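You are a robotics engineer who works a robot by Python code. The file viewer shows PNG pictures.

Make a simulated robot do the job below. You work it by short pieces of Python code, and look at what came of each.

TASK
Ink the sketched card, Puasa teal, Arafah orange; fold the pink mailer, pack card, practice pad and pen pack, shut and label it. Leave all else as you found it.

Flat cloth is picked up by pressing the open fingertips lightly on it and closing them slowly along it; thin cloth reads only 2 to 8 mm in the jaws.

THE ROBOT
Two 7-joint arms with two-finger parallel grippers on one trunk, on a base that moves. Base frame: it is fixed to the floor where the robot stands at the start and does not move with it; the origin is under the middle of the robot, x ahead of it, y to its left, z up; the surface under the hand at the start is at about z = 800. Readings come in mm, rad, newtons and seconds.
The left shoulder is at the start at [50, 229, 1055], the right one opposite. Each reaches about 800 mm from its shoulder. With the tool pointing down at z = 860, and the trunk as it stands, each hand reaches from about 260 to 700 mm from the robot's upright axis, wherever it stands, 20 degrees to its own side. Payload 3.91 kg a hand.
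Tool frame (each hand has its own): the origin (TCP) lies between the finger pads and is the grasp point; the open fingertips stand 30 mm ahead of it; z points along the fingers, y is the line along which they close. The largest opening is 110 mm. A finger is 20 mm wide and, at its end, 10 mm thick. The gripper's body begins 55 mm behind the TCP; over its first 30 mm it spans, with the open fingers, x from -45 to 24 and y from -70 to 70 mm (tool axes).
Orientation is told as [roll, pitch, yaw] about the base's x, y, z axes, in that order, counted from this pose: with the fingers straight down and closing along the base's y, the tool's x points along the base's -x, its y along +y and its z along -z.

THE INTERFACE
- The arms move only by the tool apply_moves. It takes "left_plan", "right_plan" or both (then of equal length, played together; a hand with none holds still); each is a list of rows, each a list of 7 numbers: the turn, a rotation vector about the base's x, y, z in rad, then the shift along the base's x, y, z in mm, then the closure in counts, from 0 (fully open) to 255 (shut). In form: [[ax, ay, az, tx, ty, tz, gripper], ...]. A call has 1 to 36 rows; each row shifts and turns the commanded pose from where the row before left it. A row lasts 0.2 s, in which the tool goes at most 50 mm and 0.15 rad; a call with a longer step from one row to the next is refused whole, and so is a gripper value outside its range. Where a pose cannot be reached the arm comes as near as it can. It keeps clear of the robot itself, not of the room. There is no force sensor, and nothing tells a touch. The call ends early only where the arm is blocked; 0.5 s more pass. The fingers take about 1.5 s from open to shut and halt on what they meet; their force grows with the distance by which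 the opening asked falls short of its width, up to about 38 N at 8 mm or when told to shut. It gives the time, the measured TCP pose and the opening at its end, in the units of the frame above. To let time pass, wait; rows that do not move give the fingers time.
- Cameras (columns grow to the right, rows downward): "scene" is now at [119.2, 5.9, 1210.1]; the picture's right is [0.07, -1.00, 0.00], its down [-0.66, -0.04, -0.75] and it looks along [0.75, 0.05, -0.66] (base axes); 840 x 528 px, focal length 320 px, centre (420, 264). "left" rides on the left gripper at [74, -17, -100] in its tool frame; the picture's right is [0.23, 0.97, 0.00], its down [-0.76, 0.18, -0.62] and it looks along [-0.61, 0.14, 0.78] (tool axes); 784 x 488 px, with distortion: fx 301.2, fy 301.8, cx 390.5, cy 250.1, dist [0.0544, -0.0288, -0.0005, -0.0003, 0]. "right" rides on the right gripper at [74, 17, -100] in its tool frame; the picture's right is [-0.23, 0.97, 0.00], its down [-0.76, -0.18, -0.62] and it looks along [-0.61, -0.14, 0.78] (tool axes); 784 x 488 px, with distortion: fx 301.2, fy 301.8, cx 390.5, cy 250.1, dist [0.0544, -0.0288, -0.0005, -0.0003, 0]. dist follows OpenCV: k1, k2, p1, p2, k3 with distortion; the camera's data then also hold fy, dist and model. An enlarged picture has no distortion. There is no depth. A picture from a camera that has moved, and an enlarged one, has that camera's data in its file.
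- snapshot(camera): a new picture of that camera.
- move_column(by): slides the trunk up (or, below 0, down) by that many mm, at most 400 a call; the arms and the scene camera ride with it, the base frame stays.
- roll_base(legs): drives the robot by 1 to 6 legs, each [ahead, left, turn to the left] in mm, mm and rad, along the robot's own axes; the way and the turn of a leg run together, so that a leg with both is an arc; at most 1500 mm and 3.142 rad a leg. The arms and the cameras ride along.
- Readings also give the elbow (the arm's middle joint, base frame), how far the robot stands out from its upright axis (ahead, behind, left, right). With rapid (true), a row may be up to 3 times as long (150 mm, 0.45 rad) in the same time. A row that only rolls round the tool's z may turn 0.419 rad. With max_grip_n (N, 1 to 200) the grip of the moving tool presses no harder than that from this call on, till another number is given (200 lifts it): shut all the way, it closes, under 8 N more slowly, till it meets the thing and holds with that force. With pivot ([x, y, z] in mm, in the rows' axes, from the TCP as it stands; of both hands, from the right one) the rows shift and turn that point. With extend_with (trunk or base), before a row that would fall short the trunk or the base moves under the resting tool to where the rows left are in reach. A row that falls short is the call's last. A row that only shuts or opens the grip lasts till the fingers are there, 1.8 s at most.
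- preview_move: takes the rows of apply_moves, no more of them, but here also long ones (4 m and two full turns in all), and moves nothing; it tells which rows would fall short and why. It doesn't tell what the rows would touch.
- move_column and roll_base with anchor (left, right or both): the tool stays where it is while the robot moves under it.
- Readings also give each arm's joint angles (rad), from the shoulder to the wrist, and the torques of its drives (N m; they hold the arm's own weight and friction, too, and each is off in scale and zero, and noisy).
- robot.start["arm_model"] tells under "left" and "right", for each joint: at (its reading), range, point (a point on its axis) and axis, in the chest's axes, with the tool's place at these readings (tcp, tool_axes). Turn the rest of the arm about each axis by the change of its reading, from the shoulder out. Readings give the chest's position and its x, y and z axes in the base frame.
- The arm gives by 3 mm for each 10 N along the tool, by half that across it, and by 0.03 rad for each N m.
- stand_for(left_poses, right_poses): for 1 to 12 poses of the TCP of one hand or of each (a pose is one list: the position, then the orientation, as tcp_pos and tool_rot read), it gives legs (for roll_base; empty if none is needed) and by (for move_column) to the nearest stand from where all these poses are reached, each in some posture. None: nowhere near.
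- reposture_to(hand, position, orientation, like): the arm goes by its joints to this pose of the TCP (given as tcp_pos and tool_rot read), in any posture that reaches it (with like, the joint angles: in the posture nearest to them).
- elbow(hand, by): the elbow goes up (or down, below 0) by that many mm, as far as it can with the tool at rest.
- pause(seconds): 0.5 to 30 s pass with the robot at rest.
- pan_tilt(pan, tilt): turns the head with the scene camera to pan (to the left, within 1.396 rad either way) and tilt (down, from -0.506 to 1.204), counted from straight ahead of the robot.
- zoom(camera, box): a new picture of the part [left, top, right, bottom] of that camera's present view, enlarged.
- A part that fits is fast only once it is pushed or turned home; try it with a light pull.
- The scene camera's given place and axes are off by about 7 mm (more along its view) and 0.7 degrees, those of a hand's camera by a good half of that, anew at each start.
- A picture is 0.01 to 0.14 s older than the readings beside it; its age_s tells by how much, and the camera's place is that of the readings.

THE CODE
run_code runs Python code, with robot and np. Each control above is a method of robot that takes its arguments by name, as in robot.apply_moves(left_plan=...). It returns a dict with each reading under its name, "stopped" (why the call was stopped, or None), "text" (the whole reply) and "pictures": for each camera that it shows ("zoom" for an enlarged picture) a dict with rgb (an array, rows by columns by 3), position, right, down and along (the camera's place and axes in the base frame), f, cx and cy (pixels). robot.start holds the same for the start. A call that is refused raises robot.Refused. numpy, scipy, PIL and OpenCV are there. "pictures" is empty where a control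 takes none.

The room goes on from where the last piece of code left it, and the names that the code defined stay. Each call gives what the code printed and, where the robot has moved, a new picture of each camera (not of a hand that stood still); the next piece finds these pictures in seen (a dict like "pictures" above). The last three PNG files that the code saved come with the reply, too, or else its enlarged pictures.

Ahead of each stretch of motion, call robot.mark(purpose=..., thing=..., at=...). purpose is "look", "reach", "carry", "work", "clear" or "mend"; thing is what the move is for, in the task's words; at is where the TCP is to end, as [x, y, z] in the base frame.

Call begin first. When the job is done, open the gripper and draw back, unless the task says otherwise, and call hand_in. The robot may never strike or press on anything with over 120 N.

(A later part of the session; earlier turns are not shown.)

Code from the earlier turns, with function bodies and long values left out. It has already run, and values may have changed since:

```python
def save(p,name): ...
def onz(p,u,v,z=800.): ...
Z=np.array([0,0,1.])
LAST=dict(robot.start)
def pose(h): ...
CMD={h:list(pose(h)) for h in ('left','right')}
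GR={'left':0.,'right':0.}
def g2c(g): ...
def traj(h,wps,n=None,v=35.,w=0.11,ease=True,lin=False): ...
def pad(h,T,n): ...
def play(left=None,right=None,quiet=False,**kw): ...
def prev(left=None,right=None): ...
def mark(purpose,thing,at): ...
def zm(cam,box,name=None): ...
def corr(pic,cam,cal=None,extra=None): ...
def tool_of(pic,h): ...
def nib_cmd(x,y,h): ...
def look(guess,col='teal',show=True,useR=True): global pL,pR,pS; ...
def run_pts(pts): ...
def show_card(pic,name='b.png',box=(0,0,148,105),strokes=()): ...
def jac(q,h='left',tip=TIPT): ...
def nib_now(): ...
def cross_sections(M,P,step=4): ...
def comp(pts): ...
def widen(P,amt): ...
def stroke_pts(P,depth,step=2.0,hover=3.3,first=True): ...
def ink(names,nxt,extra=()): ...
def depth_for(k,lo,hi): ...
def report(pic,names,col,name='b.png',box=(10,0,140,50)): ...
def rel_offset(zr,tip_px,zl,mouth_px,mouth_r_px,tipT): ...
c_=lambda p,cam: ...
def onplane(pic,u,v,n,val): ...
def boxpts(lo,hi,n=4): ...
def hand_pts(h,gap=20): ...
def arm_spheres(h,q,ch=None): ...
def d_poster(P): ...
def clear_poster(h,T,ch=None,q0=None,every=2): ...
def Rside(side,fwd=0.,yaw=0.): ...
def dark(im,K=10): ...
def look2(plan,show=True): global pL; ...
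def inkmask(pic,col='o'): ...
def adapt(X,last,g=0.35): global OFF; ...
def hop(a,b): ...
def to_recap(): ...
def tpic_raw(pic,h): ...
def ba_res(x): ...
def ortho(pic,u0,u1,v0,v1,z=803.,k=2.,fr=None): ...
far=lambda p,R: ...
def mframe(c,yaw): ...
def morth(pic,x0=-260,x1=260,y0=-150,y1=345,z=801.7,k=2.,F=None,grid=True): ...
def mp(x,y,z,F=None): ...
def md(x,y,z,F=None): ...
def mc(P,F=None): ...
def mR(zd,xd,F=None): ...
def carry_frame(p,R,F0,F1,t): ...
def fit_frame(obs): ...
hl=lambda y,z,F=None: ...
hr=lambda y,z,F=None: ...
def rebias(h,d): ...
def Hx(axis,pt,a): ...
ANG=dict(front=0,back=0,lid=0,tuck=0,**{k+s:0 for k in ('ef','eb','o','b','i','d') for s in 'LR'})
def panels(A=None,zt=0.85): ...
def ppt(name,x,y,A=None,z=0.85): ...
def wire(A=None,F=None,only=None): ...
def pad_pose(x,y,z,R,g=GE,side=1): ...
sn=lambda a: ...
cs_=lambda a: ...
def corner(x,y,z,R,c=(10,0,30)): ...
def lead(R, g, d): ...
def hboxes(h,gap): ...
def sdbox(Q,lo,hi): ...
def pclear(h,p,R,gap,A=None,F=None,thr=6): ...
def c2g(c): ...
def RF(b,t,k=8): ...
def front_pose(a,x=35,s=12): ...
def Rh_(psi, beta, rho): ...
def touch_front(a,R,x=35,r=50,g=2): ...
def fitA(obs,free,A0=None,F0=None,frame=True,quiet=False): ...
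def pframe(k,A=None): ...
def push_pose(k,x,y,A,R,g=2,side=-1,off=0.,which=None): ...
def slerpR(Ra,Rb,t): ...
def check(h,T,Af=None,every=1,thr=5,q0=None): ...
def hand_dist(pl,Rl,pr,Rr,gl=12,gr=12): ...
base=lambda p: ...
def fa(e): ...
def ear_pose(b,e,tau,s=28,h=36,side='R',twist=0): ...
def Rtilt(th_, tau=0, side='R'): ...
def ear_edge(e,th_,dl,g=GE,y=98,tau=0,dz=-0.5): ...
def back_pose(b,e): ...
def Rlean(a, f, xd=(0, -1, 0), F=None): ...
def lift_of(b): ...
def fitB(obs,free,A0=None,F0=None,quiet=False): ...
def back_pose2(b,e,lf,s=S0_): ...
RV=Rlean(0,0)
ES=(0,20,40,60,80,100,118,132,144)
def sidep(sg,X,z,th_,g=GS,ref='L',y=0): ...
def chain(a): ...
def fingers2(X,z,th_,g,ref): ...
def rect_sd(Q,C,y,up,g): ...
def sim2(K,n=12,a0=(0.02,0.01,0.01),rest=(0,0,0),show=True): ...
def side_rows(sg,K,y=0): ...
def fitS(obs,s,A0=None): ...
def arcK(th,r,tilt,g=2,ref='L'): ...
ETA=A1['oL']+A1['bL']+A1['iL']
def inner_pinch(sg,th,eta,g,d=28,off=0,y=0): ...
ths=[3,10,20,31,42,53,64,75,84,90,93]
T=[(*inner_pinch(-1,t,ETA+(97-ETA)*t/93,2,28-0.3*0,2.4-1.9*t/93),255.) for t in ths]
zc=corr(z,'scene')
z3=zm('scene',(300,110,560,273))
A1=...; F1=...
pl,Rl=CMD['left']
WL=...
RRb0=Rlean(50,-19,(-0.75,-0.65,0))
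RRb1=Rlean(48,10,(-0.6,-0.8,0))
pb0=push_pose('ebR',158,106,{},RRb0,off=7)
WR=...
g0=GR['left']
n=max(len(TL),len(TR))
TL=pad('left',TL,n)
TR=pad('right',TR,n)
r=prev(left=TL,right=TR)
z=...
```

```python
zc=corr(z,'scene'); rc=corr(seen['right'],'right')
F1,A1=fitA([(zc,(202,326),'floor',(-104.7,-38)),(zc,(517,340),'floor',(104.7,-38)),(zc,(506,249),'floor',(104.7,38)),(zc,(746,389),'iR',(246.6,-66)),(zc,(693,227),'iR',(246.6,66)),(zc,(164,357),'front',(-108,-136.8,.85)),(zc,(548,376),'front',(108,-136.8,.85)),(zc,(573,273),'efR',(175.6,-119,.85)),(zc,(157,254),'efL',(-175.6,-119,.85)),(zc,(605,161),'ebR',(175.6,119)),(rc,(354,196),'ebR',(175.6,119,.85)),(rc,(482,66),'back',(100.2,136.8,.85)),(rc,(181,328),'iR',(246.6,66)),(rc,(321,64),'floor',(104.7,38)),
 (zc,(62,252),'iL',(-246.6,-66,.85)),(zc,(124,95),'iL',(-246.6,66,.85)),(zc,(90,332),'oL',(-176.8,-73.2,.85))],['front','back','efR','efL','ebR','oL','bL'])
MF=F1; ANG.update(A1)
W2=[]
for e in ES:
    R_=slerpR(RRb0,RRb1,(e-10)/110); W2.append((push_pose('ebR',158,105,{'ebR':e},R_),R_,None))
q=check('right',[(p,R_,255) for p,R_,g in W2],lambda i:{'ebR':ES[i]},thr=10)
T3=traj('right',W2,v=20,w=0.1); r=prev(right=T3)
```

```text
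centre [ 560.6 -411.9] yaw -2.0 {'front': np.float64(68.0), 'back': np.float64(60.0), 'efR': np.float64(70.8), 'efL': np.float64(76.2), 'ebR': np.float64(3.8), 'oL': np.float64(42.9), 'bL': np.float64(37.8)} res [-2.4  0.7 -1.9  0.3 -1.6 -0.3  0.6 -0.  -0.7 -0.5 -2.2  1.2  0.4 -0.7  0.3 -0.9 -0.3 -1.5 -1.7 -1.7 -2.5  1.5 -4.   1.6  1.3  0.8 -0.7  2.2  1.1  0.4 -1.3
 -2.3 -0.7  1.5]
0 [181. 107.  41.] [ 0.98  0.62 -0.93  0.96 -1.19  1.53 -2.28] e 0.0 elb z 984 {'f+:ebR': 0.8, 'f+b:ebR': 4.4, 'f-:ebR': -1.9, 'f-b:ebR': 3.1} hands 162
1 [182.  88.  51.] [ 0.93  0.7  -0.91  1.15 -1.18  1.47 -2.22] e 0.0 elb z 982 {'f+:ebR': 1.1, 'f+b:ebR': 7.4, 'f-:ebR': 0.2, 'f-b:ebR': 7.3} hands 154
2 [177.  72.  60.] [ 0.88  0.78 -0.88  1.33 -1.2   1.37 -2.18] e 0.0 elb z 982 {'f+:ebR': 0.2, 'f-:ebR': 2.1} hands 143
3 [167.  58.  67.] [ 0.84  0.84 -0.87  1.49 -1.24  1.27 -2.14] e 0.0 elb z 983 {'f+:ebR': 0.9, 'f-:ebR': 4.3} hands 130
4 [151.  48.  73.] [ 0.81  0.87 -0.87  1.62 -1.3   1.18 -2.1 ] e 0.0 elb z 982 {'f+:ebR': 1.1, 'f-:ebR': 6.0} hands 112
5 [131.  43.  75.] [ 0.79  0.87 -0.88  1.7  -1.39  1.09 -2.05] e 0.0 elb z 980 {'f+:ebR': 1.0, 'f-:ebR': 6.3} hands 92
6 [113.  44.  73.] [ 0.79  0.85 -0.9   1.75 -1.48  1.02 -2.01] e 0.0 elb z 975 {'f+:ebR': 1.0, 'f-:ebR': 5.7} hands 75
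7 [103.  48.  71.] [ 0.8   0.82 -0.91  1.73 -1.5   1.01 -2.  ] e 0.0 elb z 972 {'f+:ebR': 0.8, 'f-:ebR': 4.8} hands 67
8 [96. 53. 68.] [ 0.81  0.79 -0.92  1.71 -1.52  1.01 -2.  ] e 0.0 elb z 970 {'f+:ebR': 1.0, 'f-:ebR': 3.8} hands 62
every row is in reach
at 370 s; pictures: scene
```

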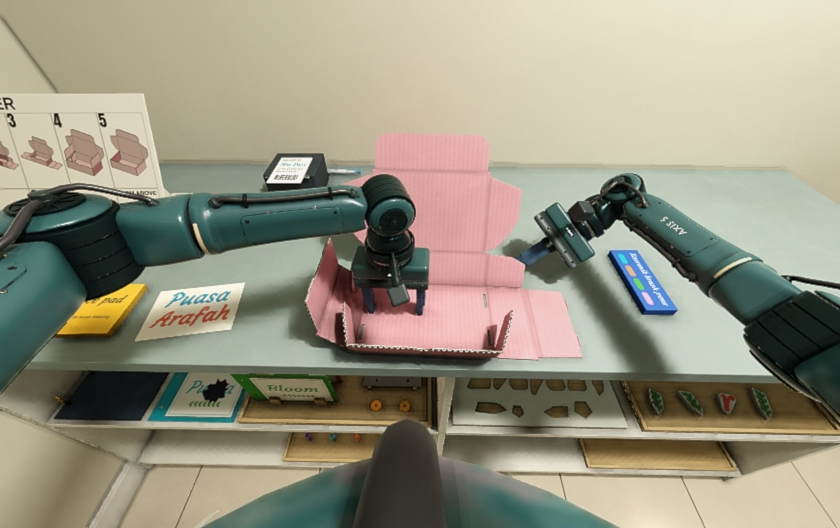

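```python
mark('work','pink mailer back right ear',T3[-1][0]); play(right=T3)
zA=zm('scene',(360,200,620,363),'a.png')
ANG['ebR']=73.
ph,Rh0=sidep(1,256,12,2.3,80,'G')
W=[(push_pose('ebR',158,105,{'ebR':115},RRb1,off=2),RRb1,None),(push_pose('ebR',160,105,{'ebR':72},RRb1,off=6),slerpR(RRb1,Rh0,.1),None),(mp(205,18,68),slerpR(RRb1,Rh0,.6),45),(ph+Z*8,Rh0,80),(ph,Rh0,80)]
T=traj('right',W,v=30,w=0.13)
check('right',T,lambda i:{'ebR':max(72,140-22*i)},thr=8)
r=prev(right=T)
if 'every' in r['text']:
    mark('reach','pink mailer right side wall',T[-1][0]); play(right=T)
    z=zm('scene',(280,200,620,414),'c.png'); zr=zm('right',(150,60,550,309),'b.png')
```

```text
right uvz [ 611.52 -510.48  869.  ] err [ 1.68 -1.32  1.17] rot err(deg) [-0.36  0.09  0.11] gap 0.2 q [ 0.82  0.79 -0.93  1.71 -1.52  1.02 -1.99] elb [ 350. -841.  967.]
0 [107.  45.  72.] [ 0.79  0.84 -0.91  1.75 -1.5   1.01 -2.  ] e 0.0 elb z 974 {} hands 69
1 [135.  43.  73.] [ 0.79  0.89 -0.89  1.75 -1.45  1.05 -2.07] e 0.0 elb z 983 {} hands 96
2 [162.  47.  71.] [ 0.8   0.93 -0.88  1.71 -1.42  1.11 -2.14] e 0.0 elb z 990 {} hands 125
3 [177.  44.  70.] [ 0.84  0.95 -0.91  1.71 -1.46  1.19 -2.16] e 0.0 elb z 999 {} hands 137
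4 [189.  36.  70.] [ 0.88  0.96 -0.94  1.74 -1.51  1.27 -2.17] e 0.0 elb z 1007 {} hands 146
5 [198.  26.  69.] [ 0.92  0.97 -0.97  1.77 -1.57  1.34 -2.17] e 0.0 elb z 1013 {} hands 152
6 [205.  18.  68.] [ 0.95  0.97 -1.    1.81 -1.63  1.41 -2.17] e 0.0 elb z 1018 {} hands 156
7 [210.  11.  66.] [ 0.98  0.96 -1.04  1.84 -1.69  1.49 -2.17] e 0.0 elb z 1021 {} hands 156
8 [215.   4.  62.] [ 1.01  0.95 -1.08  1.87 -1.76  1.55 -2.18] e 0.0 elb z 1023 {} hands 154
9 [217.   0.  54.] [ 1.03  0.92 -1.13  1.89 -1.84  1.61 -2.18] e 0.0 elb z 1022 {} hands 152
10 [217.   0.  44.] [ 1.02  0.91 -1.15  1.88 -1.87  1.61 -2.19] e 0.0 elb z 1019 {} hands 151
every row is in reach
right uvz [ 554.28 -628.09  843.9 ] err [1.23 0.87 0.32] rot err(deg) [-0.4   0.13 -0.07] gap 79.5 q [ 1.03  0.9  -1.16  1.87 -1.87  1.61 -2.19] elb [ 356. -859. 1016.]
at 375 s; pictures: scene, right, a.png, c.png, b.png
```

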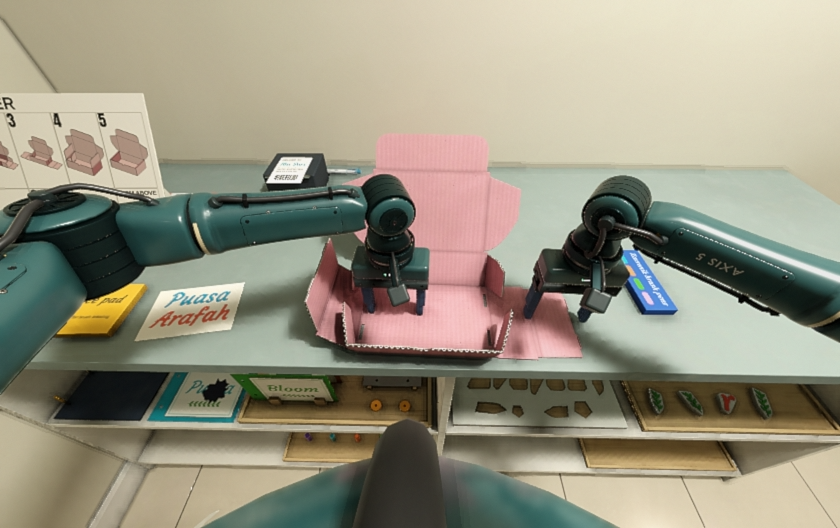

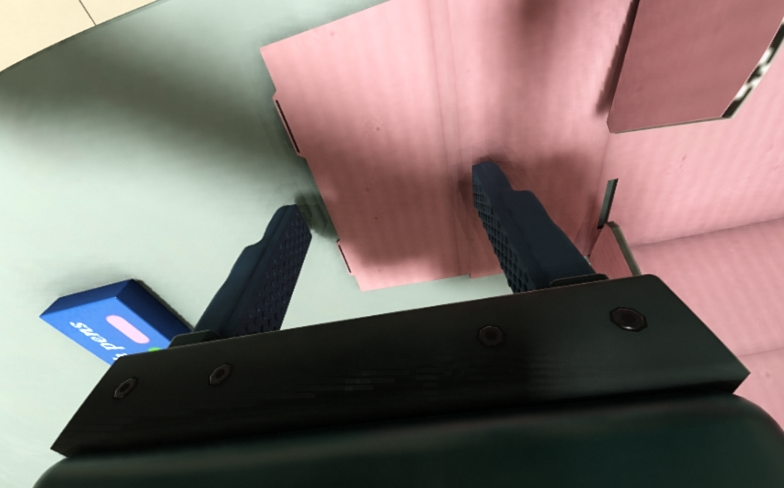

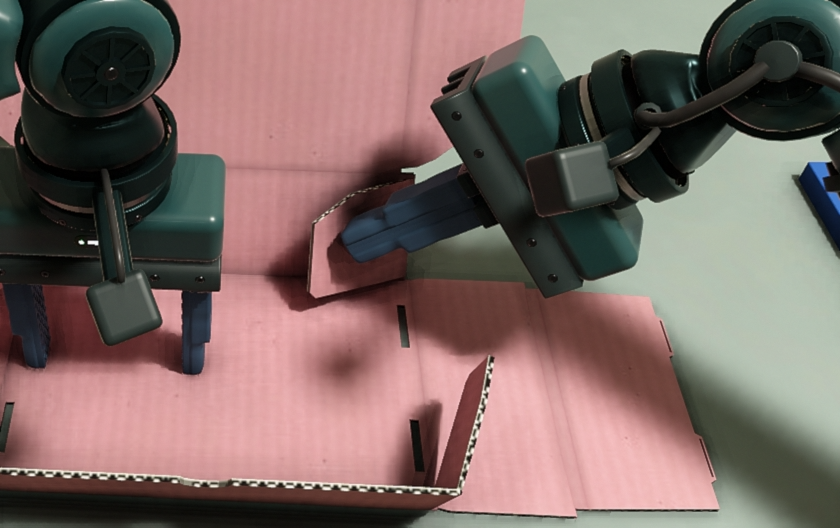

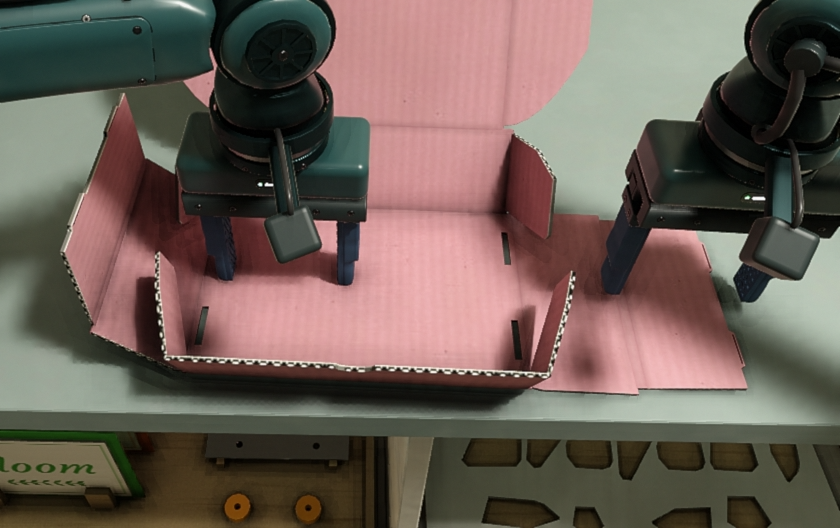

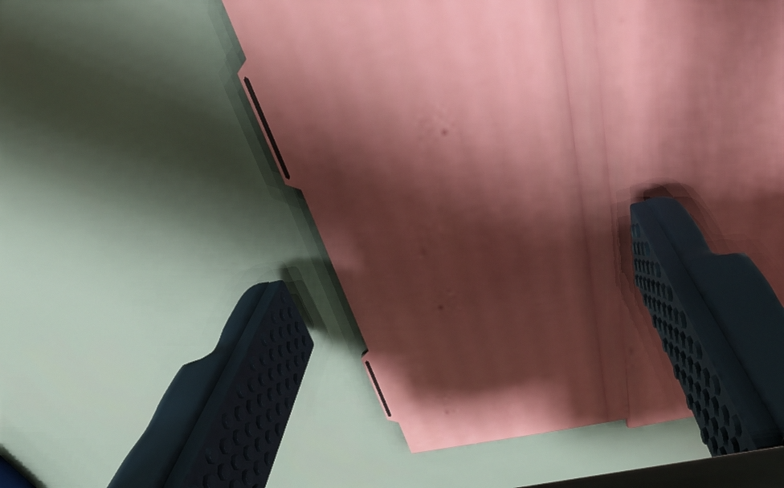

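```python
zrc=corr(zr,'right')
E_=[mc(onz(zrc,*uv,801.7)) for uv in [(302,190),(368,350),(245,60),(412,452)]]; print(np.round(E_,1))
print('hand by camera',mc(tool_of(zr,'right')[0]).round(1),'cmd',mc(CMD['right'][0]).round(1))
dx=np.mean([e[0] for e in E_[:2]])-246.6-(mc(tool_of(zr,'right')[0])[0]-mc(CMD['right'][0])[0]); print(dx)
KE=[(254,4,2.3),(252,-3.5,2.3),(248.5,-4,2.3),(245,-4,2.3),(243,-3.5,2.3),(242.7,-0.5,2.3),(242.2,4,2.3),(241.2,11,3),(239,19,5),(235.5,28,8),(229,39,12),(220,49,17),(210,56,22),(203,58,25)]
KE=[(k[0]+dx,k[1],k[2],80,'G') for k in KE]
T=side_rows(1,KE)
r=prev(right=T)
if 'every' in r['text'] and abs(dx)<2.5:
    mark('work','pink mailer right side wall',T[-1][0]); play(right=T)
    z=zm('scene',(420,230,620,356),'c.png')
```

```text
[[247.8 -23.1   1.7]
 [248.1  24.6   1.7]
 [248.2 -51.4   1.7]
 [247.9  67.    1.7]]
hand by camera [217.3   3.2  44. ] cmd [217.2   0.   43.6]
1.2421845172477504
every row is in reach
right uvz [ 554.95 -595.95  905.1 ] err [ 0.61 -3.53  3.01] rot err(deg) [-1.23 -0.24 -0.53] gap 80.0 q [ 0.99  0.97 -0.97  1.91 -1.58  1.44 -2.26] elb [ 341. -872. 1022.]
at 378 s; pictures: scene, right, c.png
```

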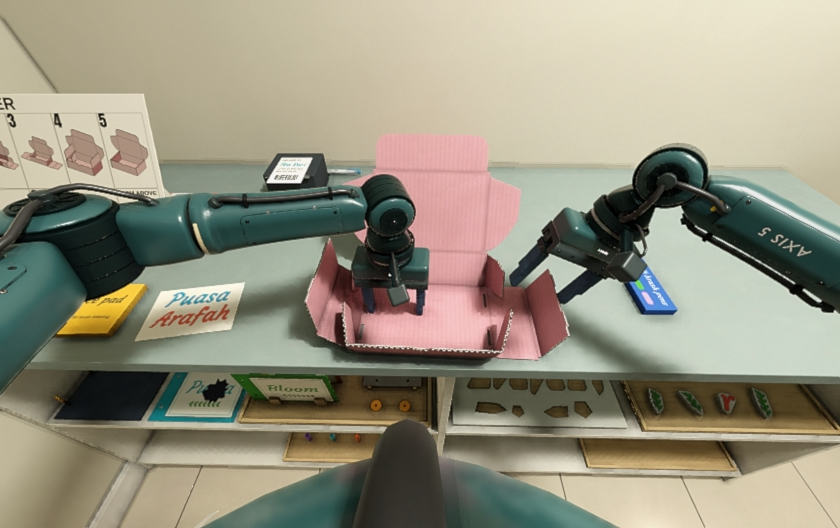

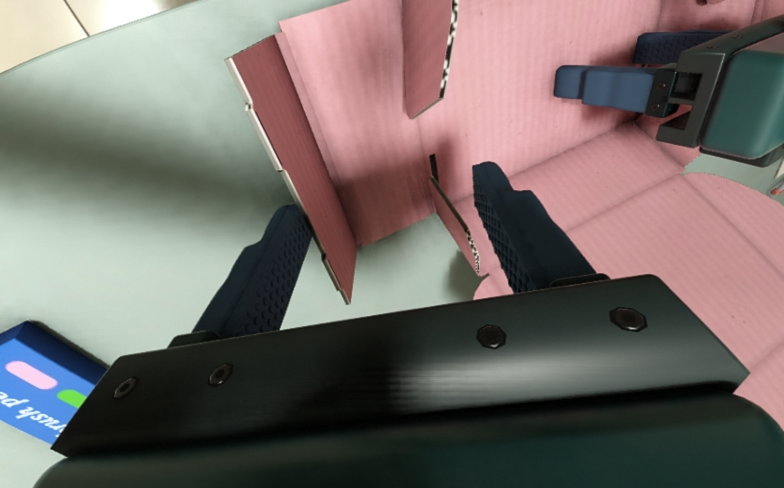

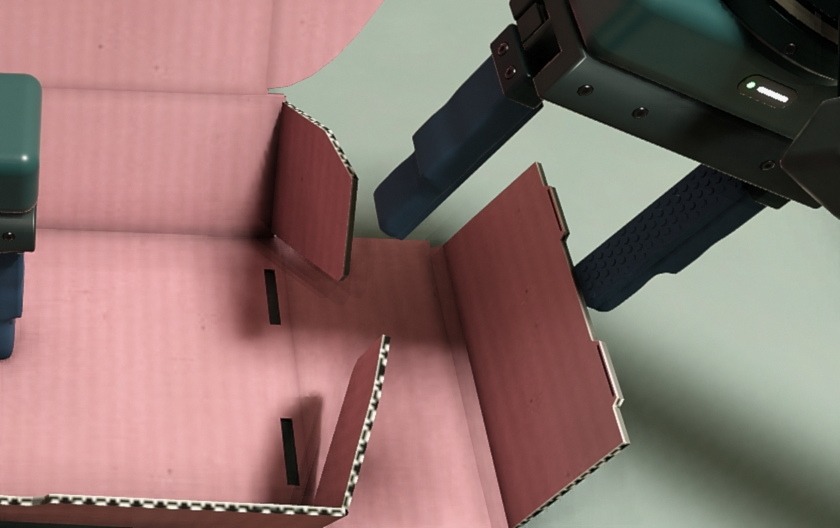

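```python
zr=zm('right',(240,160,370,260),'b.png'); z2=zm('scene',(540,280,590,312),'a.png')
zc=corr(z,'scene'); rc=corr(seen['right'],'right')
obs=[(zc,(627,443),'iR',(246.6,-66,.85)),(zc,(538,163),'iR',(246.6,66,.85)),(zc,(428,241),'oR',(176.8,73.2)),(zc,(271,297),'floor',(104.7,38)),(zc,(290,451),'floor',(104.7,-38)),(rc,(226,59),'iR',(246.6,-66,.85)),(rc,(349,304),'iR',(246.6,66,.85)),(rc,(279,22),'oR',(176.8,-73.2))]
F1,A1=fitA(obs,['oR','bR','iR'],{'oR':1,'bR':35,'iR':30})
print(chain(np.radians([A1['oR'],A1['bR'],A1['iR']])).round(1))
p,R=tool_of(zr,'right'); print('pad tip',mc(p+R@np.array([0,-40,30]),F1).round(1), 'cmd',mc(CMD['right'][0]+CMD['right'][1]@np.array([0,-40,30]),F1).round(1))
```

```text
centre [ 560.6 -412.8] yaw -2.12 {'oR': np.float64(-0.2), 'bR': np.float64(16.5), 'iR': np.float64(51.8)} res [ 0.6  0.9  0.  -0.5 -0.3 -0.   0.9 -0.2 -0.2  1.2  1.2  0.6 -0.6  0.2  0.5 -0. ]
[[111.2   0.8]
 [176.8   0.6]
 [182.9   2.4]
 [206.6  61.2]]
pad tip [207.    2.4  61.9] cmd [203.3   0.4  58. ]
at 378 s; pictures: b.png, a.png
```

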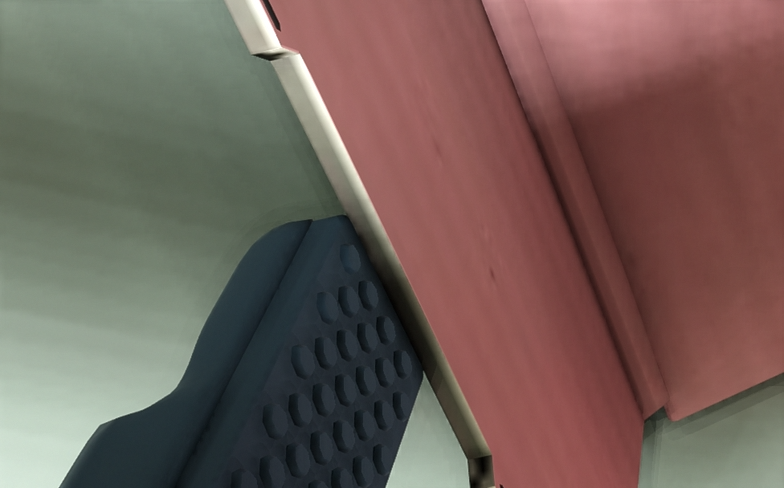

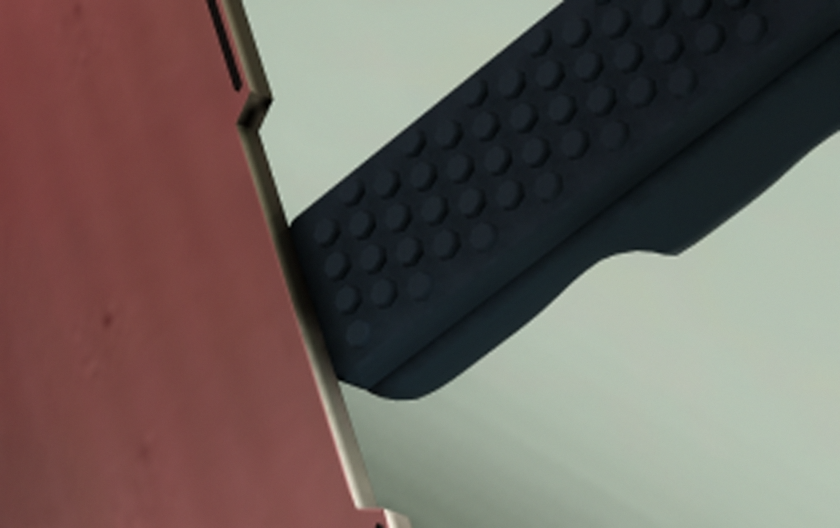

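```python
MF=F1
KC=[(209,65,26),(223,63,29),(239,52,32),(247,37,35),(240,26,35),(226,26,35),(213,30,35)]
T=side_rows(1,[k+(80,'G') for k in KC])
r=prev(right=T)
if 'every' in r['text']:
    mark('mend','pink mailer right side wall',T[-1][0]); play(right=T)
    z=zm('scene',(420,230,620,356),'c.png')
```

```text
every row is in reach
right uvz [ 555.42 -619.27  880.2 ] err [ 2.14 -9.19  2.68] rot err(deg) [-2.24 -0.2  -0.3 ] gap 80.8 q [ 0.84  1.07 -0.91  1.85 -1.45  1.28 -2.47] elb [ 309. -898. 1022.]
at 380 s; pictures: scene, right, c.png
```

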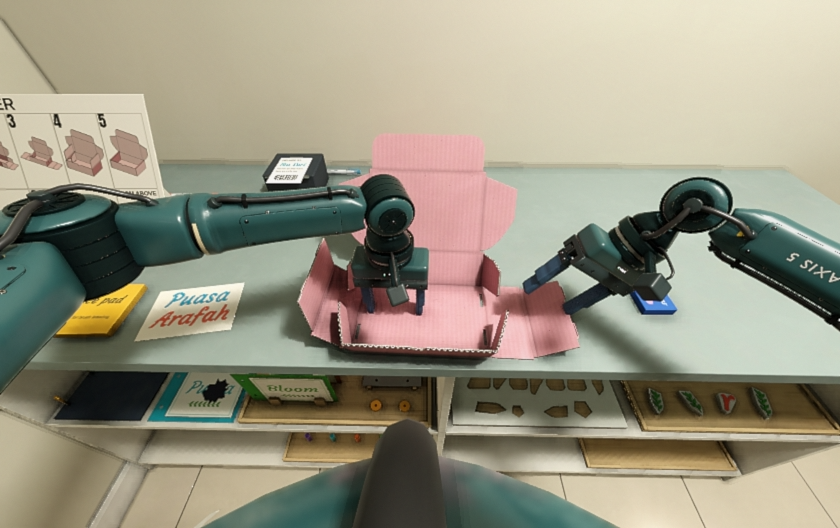

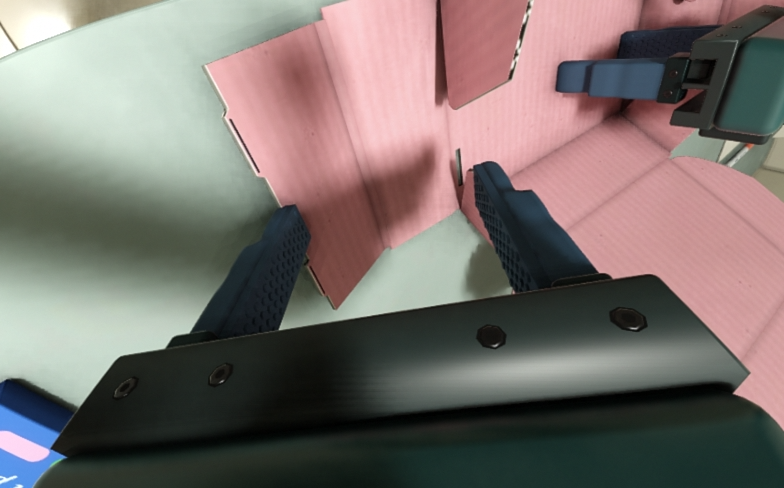

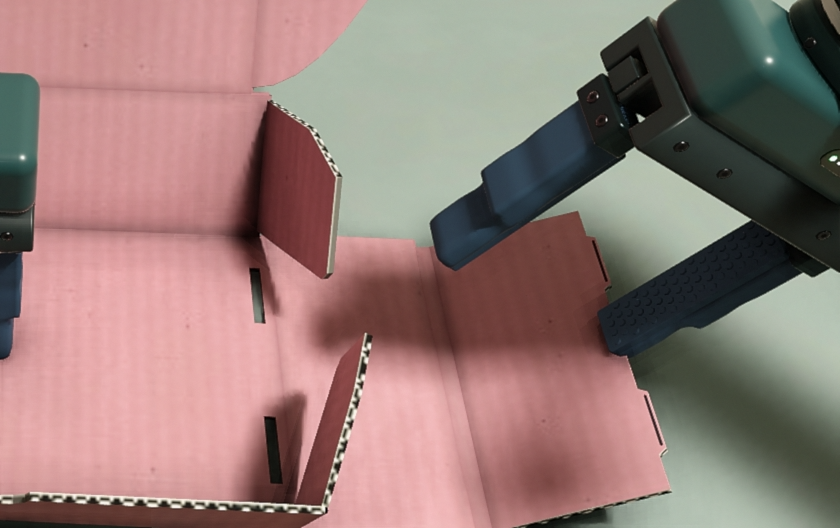

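```python
T=side_rows(1,[(227,34,33,80,'G'),(240,32,28,80,'G'),(248,24,22,80,'G')])
mark('mend','pink mailer right side wall',T[-1][0]); play(right=T)
z=zm('scene',(280,200,620,414),'c.png'); print(mc(pose('left')[0]),mc(CMD['left'][0]))
```

```text
right uvz [ 552.89 -634.78  868.  ] err [ 0.52 -0.01  1.2 ] rot err(deg) [-0.52 -0.15  0.05] gap 79.9 q [ 0.9   1.05 -0.97  1.87 -1.6   1.4  -2.38] elb [ 316. -894. 1023.]
[-51.96   7.79  33.  ] [-52.13   5.53  24.7 ]
at 381 s; pictures: scene, right, c.png
```

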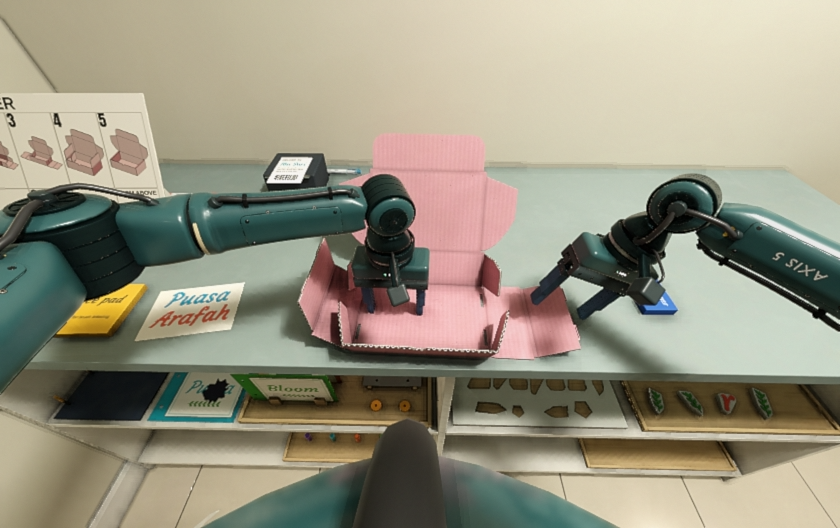

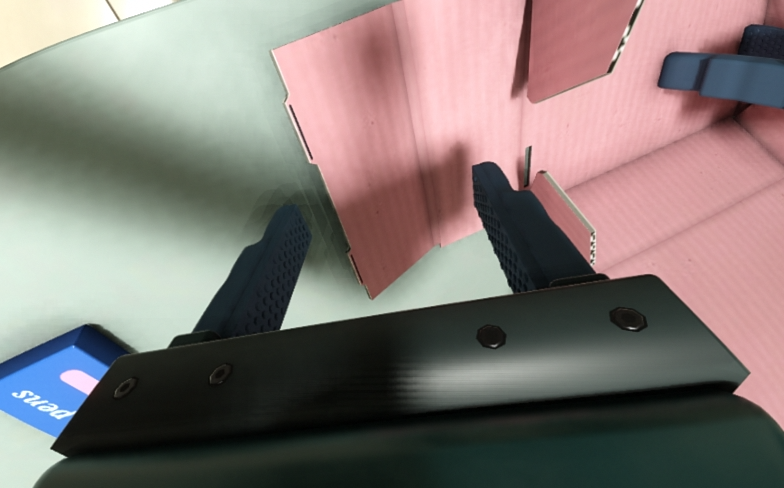

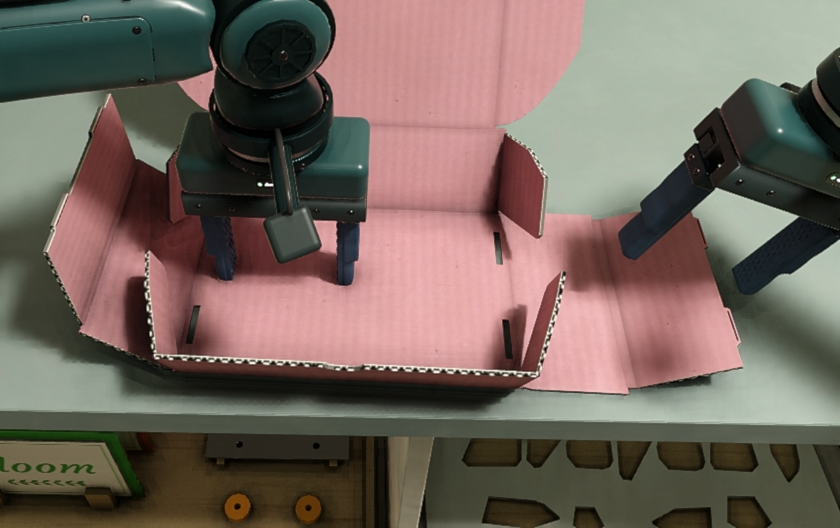

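```python
zc=corr(z,'scene'); rc=corr(seen['right'],'right')
obs=[(zc,(193,324),'floor',(-104.7,-38)),(zc,(507,339),'floor',(104.7,-38)),(zc,(498,248),'floor',(104.7,38)),(zc,(742,367),'iR',(246.6,-66)),(zc,(629,393),'oR',(176.8,-73.2)),(zc,(591,215),'oR',(176.8,73.2)),(rc,(273,50),'iR',(246.6,-66)),(rc,(373,299),'iR',(246.6,66)),(rc,(441,247),'oR',(176.8,73.2)),
 (zc,(154,356),'front',(-108,-136.8,.85)),(zc,(539,375),'front',(108,-136.8,.85)),(zc,(563,272),'efR',(175.6,-119,.85)),(zc,(546,176),'ebR',(175.6,119,.85)),(zc,(505,132),'ebR',(108,134,.85)),(rc,(594,230),'ebR',(175.6,119,.85)),(zc,(45,252),'iL',(-246.6,-66,.85)),(zc,(110,94),'iL',(-246.6,66,.85)),(zc,(79,332),'oL',(-176.8,-73.2,.85))]
F1,A1=fitA(obs,['iR','front','efR','back','ebR','oL','bL'],{'oR':0,'bR':5,'iR':20})
MF=F1; ANG.update(A1)
print(chain(np.radians([A1['oR'],A1['bR'],A1['iR']])).round(1))
p,R=tool_of(seen['right'],'right'); print('pad tip',mc(p+R@np.array([0,-40,30])).round(1), 'cmd',mc(CMD['right'][0]+CMD['right'][1]@np.array([0,-40,30])).round(1))
```

```text
centre [ 562.1 -407.1] yaw -2.31 {'iR': np.float64(20.1), 'front': np.float64(67.2), 'efR': np.float64(71.8), 'back': np.float64(59.0), 'ebR': np.float64(74.1), 'oL': np.float64(39.3), 'bL': np.float64(38.9)} res [-0.5 -0.2  0.3 -0.2 -0.  -0.5  1.9 -1.4 -0.6  0.4 -0.8 -0.3 -0.9 -0.7 -0.7  1.5  1.2 -0.1 -1.3  0.2 -0.3  0.1  0.5 -1.3  0.2  1.8  0.1  1.   0.8  1.4  0.8
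 -0.3 -0.9 -0.7 -0.8  0.4]
[[111.2   0.8]
 [176.8   0.8]
 [183.2   1.4]
 [240.6  28.3]]
pad tip [255.5   1.7  24.7] cmd [253.8  -0.4  24. ]
at 381 s; pictures: none, as the robot has not moved
```

```python
KC=[(249,14,22,80),(240,12,22,80),(234,13,23,80),(227.5,22,26,80),(217.5,33,29,80),(207.5,40,30,70),(205,36,30,52),(202.5,31,30,34),(200.5,27,30,18),(200,23,30,10)]
T=side_rows(1,[k+('G',) for k in KC])
T=[(p,R,g2c(g)) for (p,R,_),g in zip(T,[80,80,80,80,74,58,40,24,12,10])]
r=prev(right=T)
if 'every' in r['text']:
    mark('work','pink mailer right side wall',T[-1][0]); play(right=T[:5])
    z=zm('scene',(420,230,620,356),'c.png')
    e=np.linalg.norm(pose('right')[0]-CMD['right'][0]); print(e)
```

```text
every row is in reach
right uvz [ 552.84 -602.75  879.3 ] err [-1.29  1.22  0.67] rot err(deg) [-0.29  0.07 -0.33] gap 73.8 q [ 0.88  1.01 -0.94  1.89 -1.54  1.33 -2.36] elb [ 320. -884. 1014.]
1.8948658988289155
at 383 s; pictures: scene, right, c.png
```

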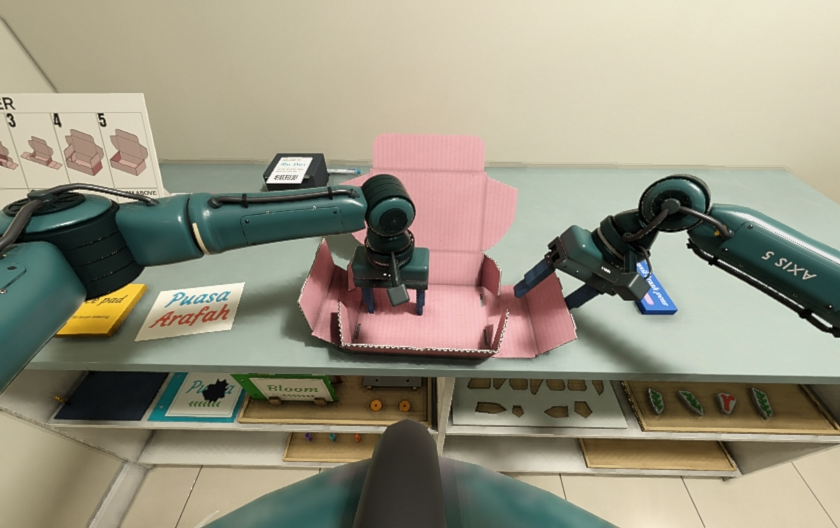

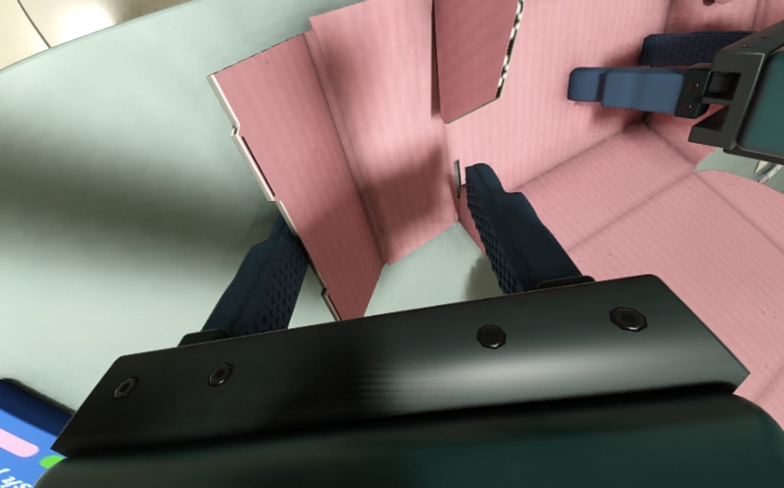

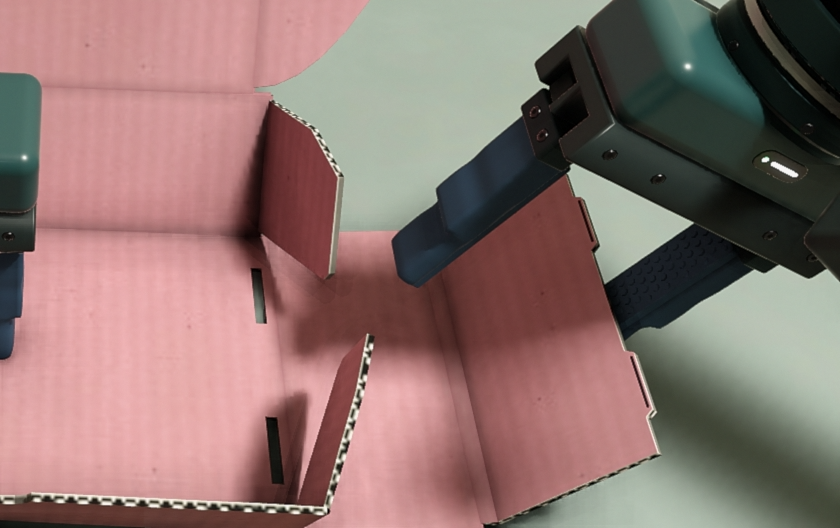

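```python
mark('reach','pink mailer right side wall',T[-1][0]); play(right=T[5:])
z=zm('scene',(420,250,620,376),'c.png')
```

```text
right uvz [ 553.95 -618.09  853.  ] err [ 0.38 -0.52  1.52] rot err(deg) [-0.49  0.02 -0.22] gap 9.7 q [ 0.81  1.04 -0.94  1.85 -1.54  1.27 -2.44] elb [ 308. -890. 1011.]
at 384 s; pictures: scene, right, c.png
```

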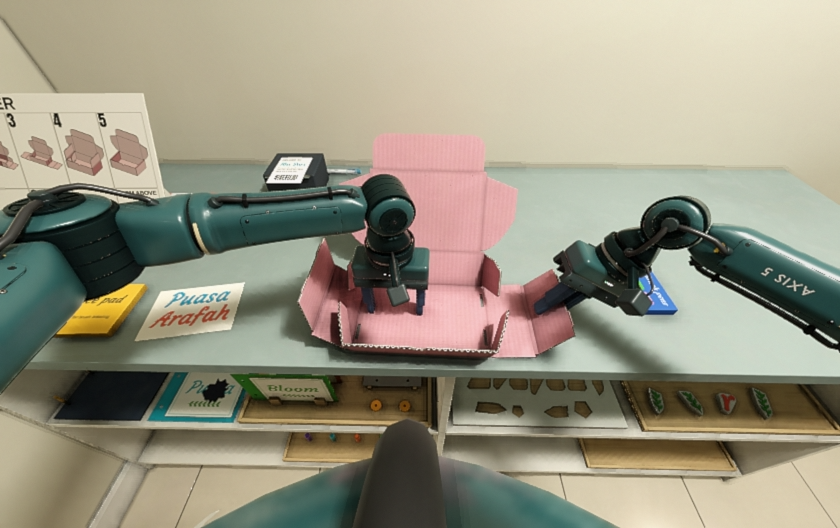

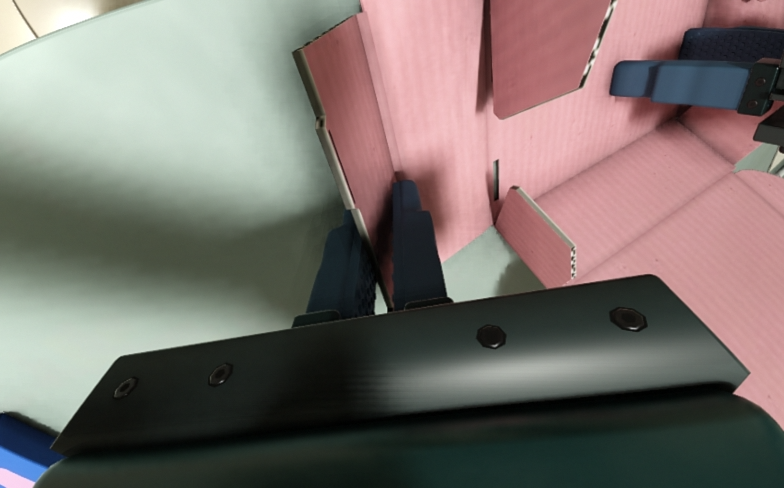

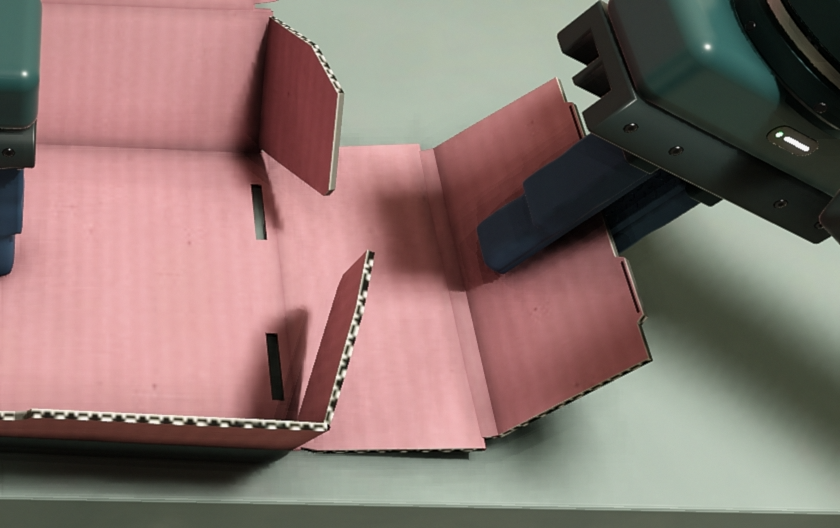

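```python
play(right=[(*CMD['right'],255.)],max_grip_n=20)
z=zm('scene',(420,250,620,376),'c.png')
```

```text
right uvz [ 553.86 -614.55  852.7 ] err [0.29 3.02 1.22] rot err(deg) [ 0.41 -0.42 -0.04] gap 2.1 q [ 0.81  1.04 -0.94  1.85 -1.53  1.26 -2.45] elb [ 307. -889. 1009.]
at 385 s; pictures: scene, right, c.png
```

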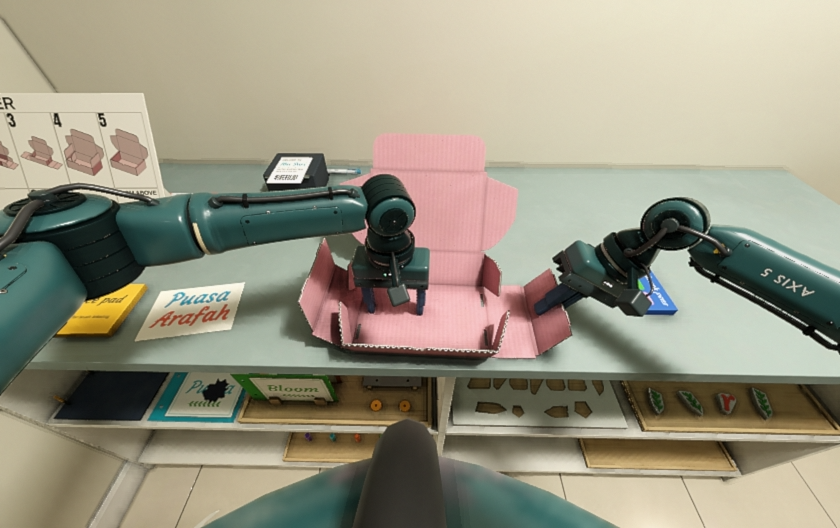

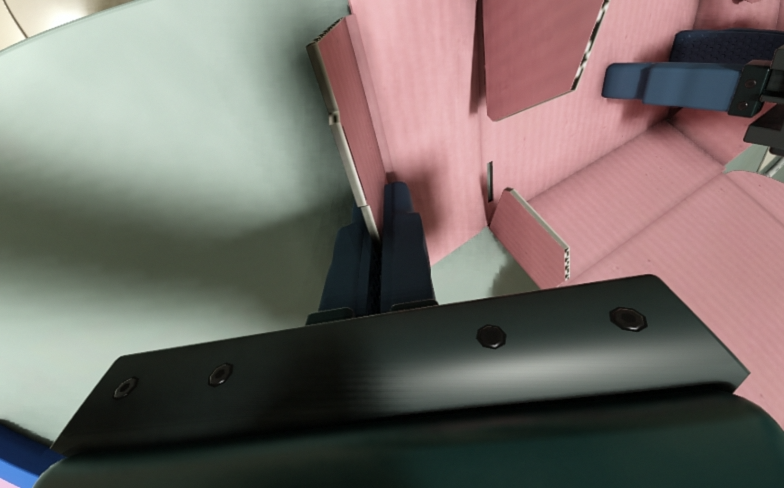

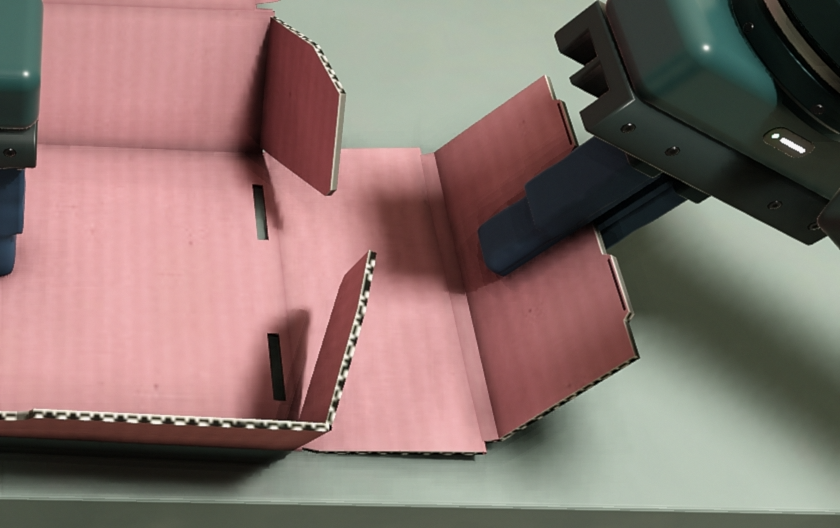

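```python
zc=corr(z,'scene'); rc=corr(seen['right'],'right')
obs=[(zc,(276,367),'floor',(104.7,-38)),(zc,(261,212),'floor',(104.7,38)),(zc,(638,358),'iR',(246.6,-66,.85)),(zc,(547,76),'iR',(246.6,66,.85)),(zc,(486,452),'oR',(176.8,-73.2)),(zc,(420,149),'oR',(176.8,73.2)),(zc,(498,439),'iR',(183.2,-69)),(rc,(310,46),'iR',(246.6,-66,.85))]
F1,A1=fitA(obs,['oR','bR','iR'],{'oR':5,'bR':5,'iR':45})
ch_=chain(np.radians([A1['oR'],A1['bR'],A1['iR']])); print(ch_.round(1))
p,R=tool_of(seen['right'],'right'); tip=mc(p+R[:,2]*30,F1); print('tip',tip.round(1),'cmd',mc(CMD['right'][0]+CMD['right'][1][:,2]*30,F1).round(1))
D2=np.linalg.norm(tip[[0,2]]-ch_[2]); print(D2)
MF=F1
def pinch2(sg,th,eta,d,b=4,g=2):
    C2=chain(np.radians([th,b,0]))[2]; t=C2+d*np.array([cs_(eta),sn(eta)]); return sidep(sg,t[0],t[1],90-eta,g,'C')
ths=[7,14,24,35,46,57,68,78,86,91,93]
T=[(*pinch2(1,t,60+(99-60)*(t-5)/88,D2),255.) for t in ths]
print(mc(T[0][0]),mc(CMD['right'][0]))
for k in (6,10): print(hand_dist(*CMD['left'],*T[k][:2],72,2))
r=prev(right=T)
```

```text
centre [ 562.  -407.7] yaw -2.37 {'oR': np.float64(4.3), 'bR': np.float64(22.5), 'iR': np.float64(33.2)} res [ 0.7 -0.6 -0.2 -0.8 -1.  -1.5  0.  -1.3 -0.9  0.9 -0.6 -0.5  0.5  0.8 -1.3 -0.8]
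[[111.2   0.8]
 [176.6   5.7]
 [182.3   8.6]
 [214.1  63.5]]
tip [191.8   1.6  26.1] cmd [195.1   0.2  25.5]
19.877671852155444
[206.86  -0.    53.64] [210.08   0.24  51.48]
(np.float64(78.2899284425299), 'body/body')
(np.float64(27.586380966792376), 'wrist/body')
every row is in reach
at 385 s; pictures: scene
```

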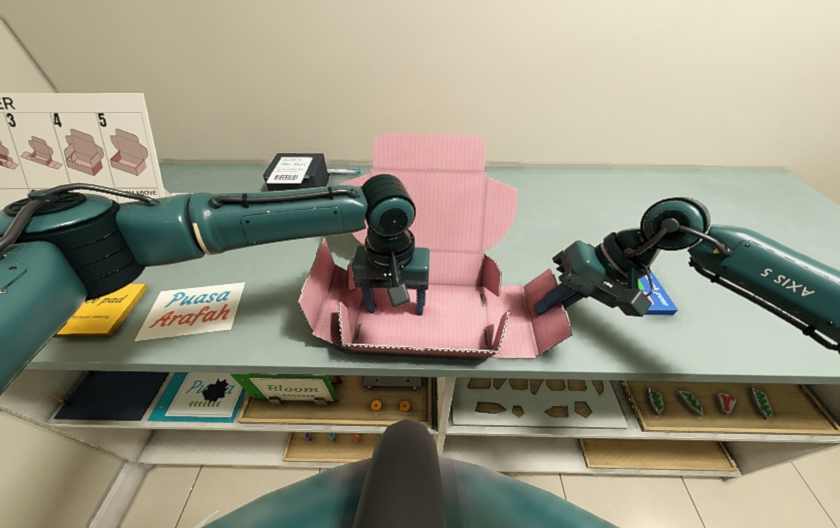

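```python
T=[(*pinch2(1,t,60+(96-60)*(t-5)/88,D2+0.3),255.) for t in ths]
mark('work','pink mailer right side wall',T[-1][0]); play(right=T)
zA=zm('scene',(360,200,620,363),'a.png')
ANG.update(oR=42,bR=12,iR=16,efR=76,ebR=76)
GR0=GR['right']; GR['right']=g2c(16)
pA,RA=sidep(1,200,84,62,55,'L')
W=[(mp(135,0,138),Rlean(6,0),20),(mp(170,0,160),Rlean(18,0),30),(*sidep(1,205,128,38,48,'L'),48),(*sidep(1,212,100,56,55,'L'),55),(*sidep(1,202,92,68,55,'L'),55)]
T2=traj('right',W,v=30,w=0.14); GR['right']=GR0
check('right',T2,thr=8); r=prev(right=T2)
```

```text
right uvz [ 558.05 -511.43  923.7 ] err [ 0.23 -2.12  1.08] rot err(deg) [-0.72 -0.31 -0.05] gap 2.3 q [ 1.42  0.53 -1.41  1.78 -1.71  1.79 -1.84] elb [ 451. -767. 1083.]
0 [112.   0. 127.] [ 1.4   0.59 -1.38  1.82 -1.69  1.74 -1.87] e 0.0 elb z 1080 {} hands 53
1 [134.   0. 137.] [ 1.37  0.73 -1.3   1.88 -1.64  1.65 -1.95] e 0.0 elb z 1077 {} hands 84
2 [156.  -0. 154.] [ 1.34  0.85 -1.23  1.91 -1.55  1.58 -2.04] e 0.0 elb z 1078 {} hands 113
3 [180.   0. 159.] [ 1.29  0.98 -1.16  1.92 -1.46  1.49 -2.16] e 0.0 elb z 1076 {} hands 132
4 [213.   0. 151.] [ 1.21  1.11 -1.12  1.91 -1.36  1.38 -2.33] e 0.0 elb z 1074 {} hands 161
5 [242.  -0. 139.] [ 1.12  1.21 -1.1   1.86 -1.24  1.29 -2.52] e 0.0 elb z 1073 {} hands 186
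6 [252.  -0. 124.] [ 1.03  1.26 -1.08  1.81 -1.11  1.2  -2.68] e 0.0 elb z 1070 {} hands 194
7 [256.  -0. 103.] [ 0.92  1.27 -1.07  1.75 -0.96  1.13 -2.87] e 0.0 elb z 1062 {} hands 197
8 [258.  -0.  85.] [ 0.58  1.18 -0.73  1.67 -0.93  1.18 -2.97] e 0.0 elb z 1020 {} hands 199
9 [250.  -0.  73.] [ 0.3   0.96 -0.33  1.61 -1.05  1.34 -2.97] e 0.0 elb z 953 {} hands 194
10 [244.   0.  68.] [ 0.25  0.85 -0.21  1.58 -1.1   1.41 -2.97] e 0.0 elb z 924 {} hands 189
every row is in reach
at 388 s; pictures: scene, right, a.png
```

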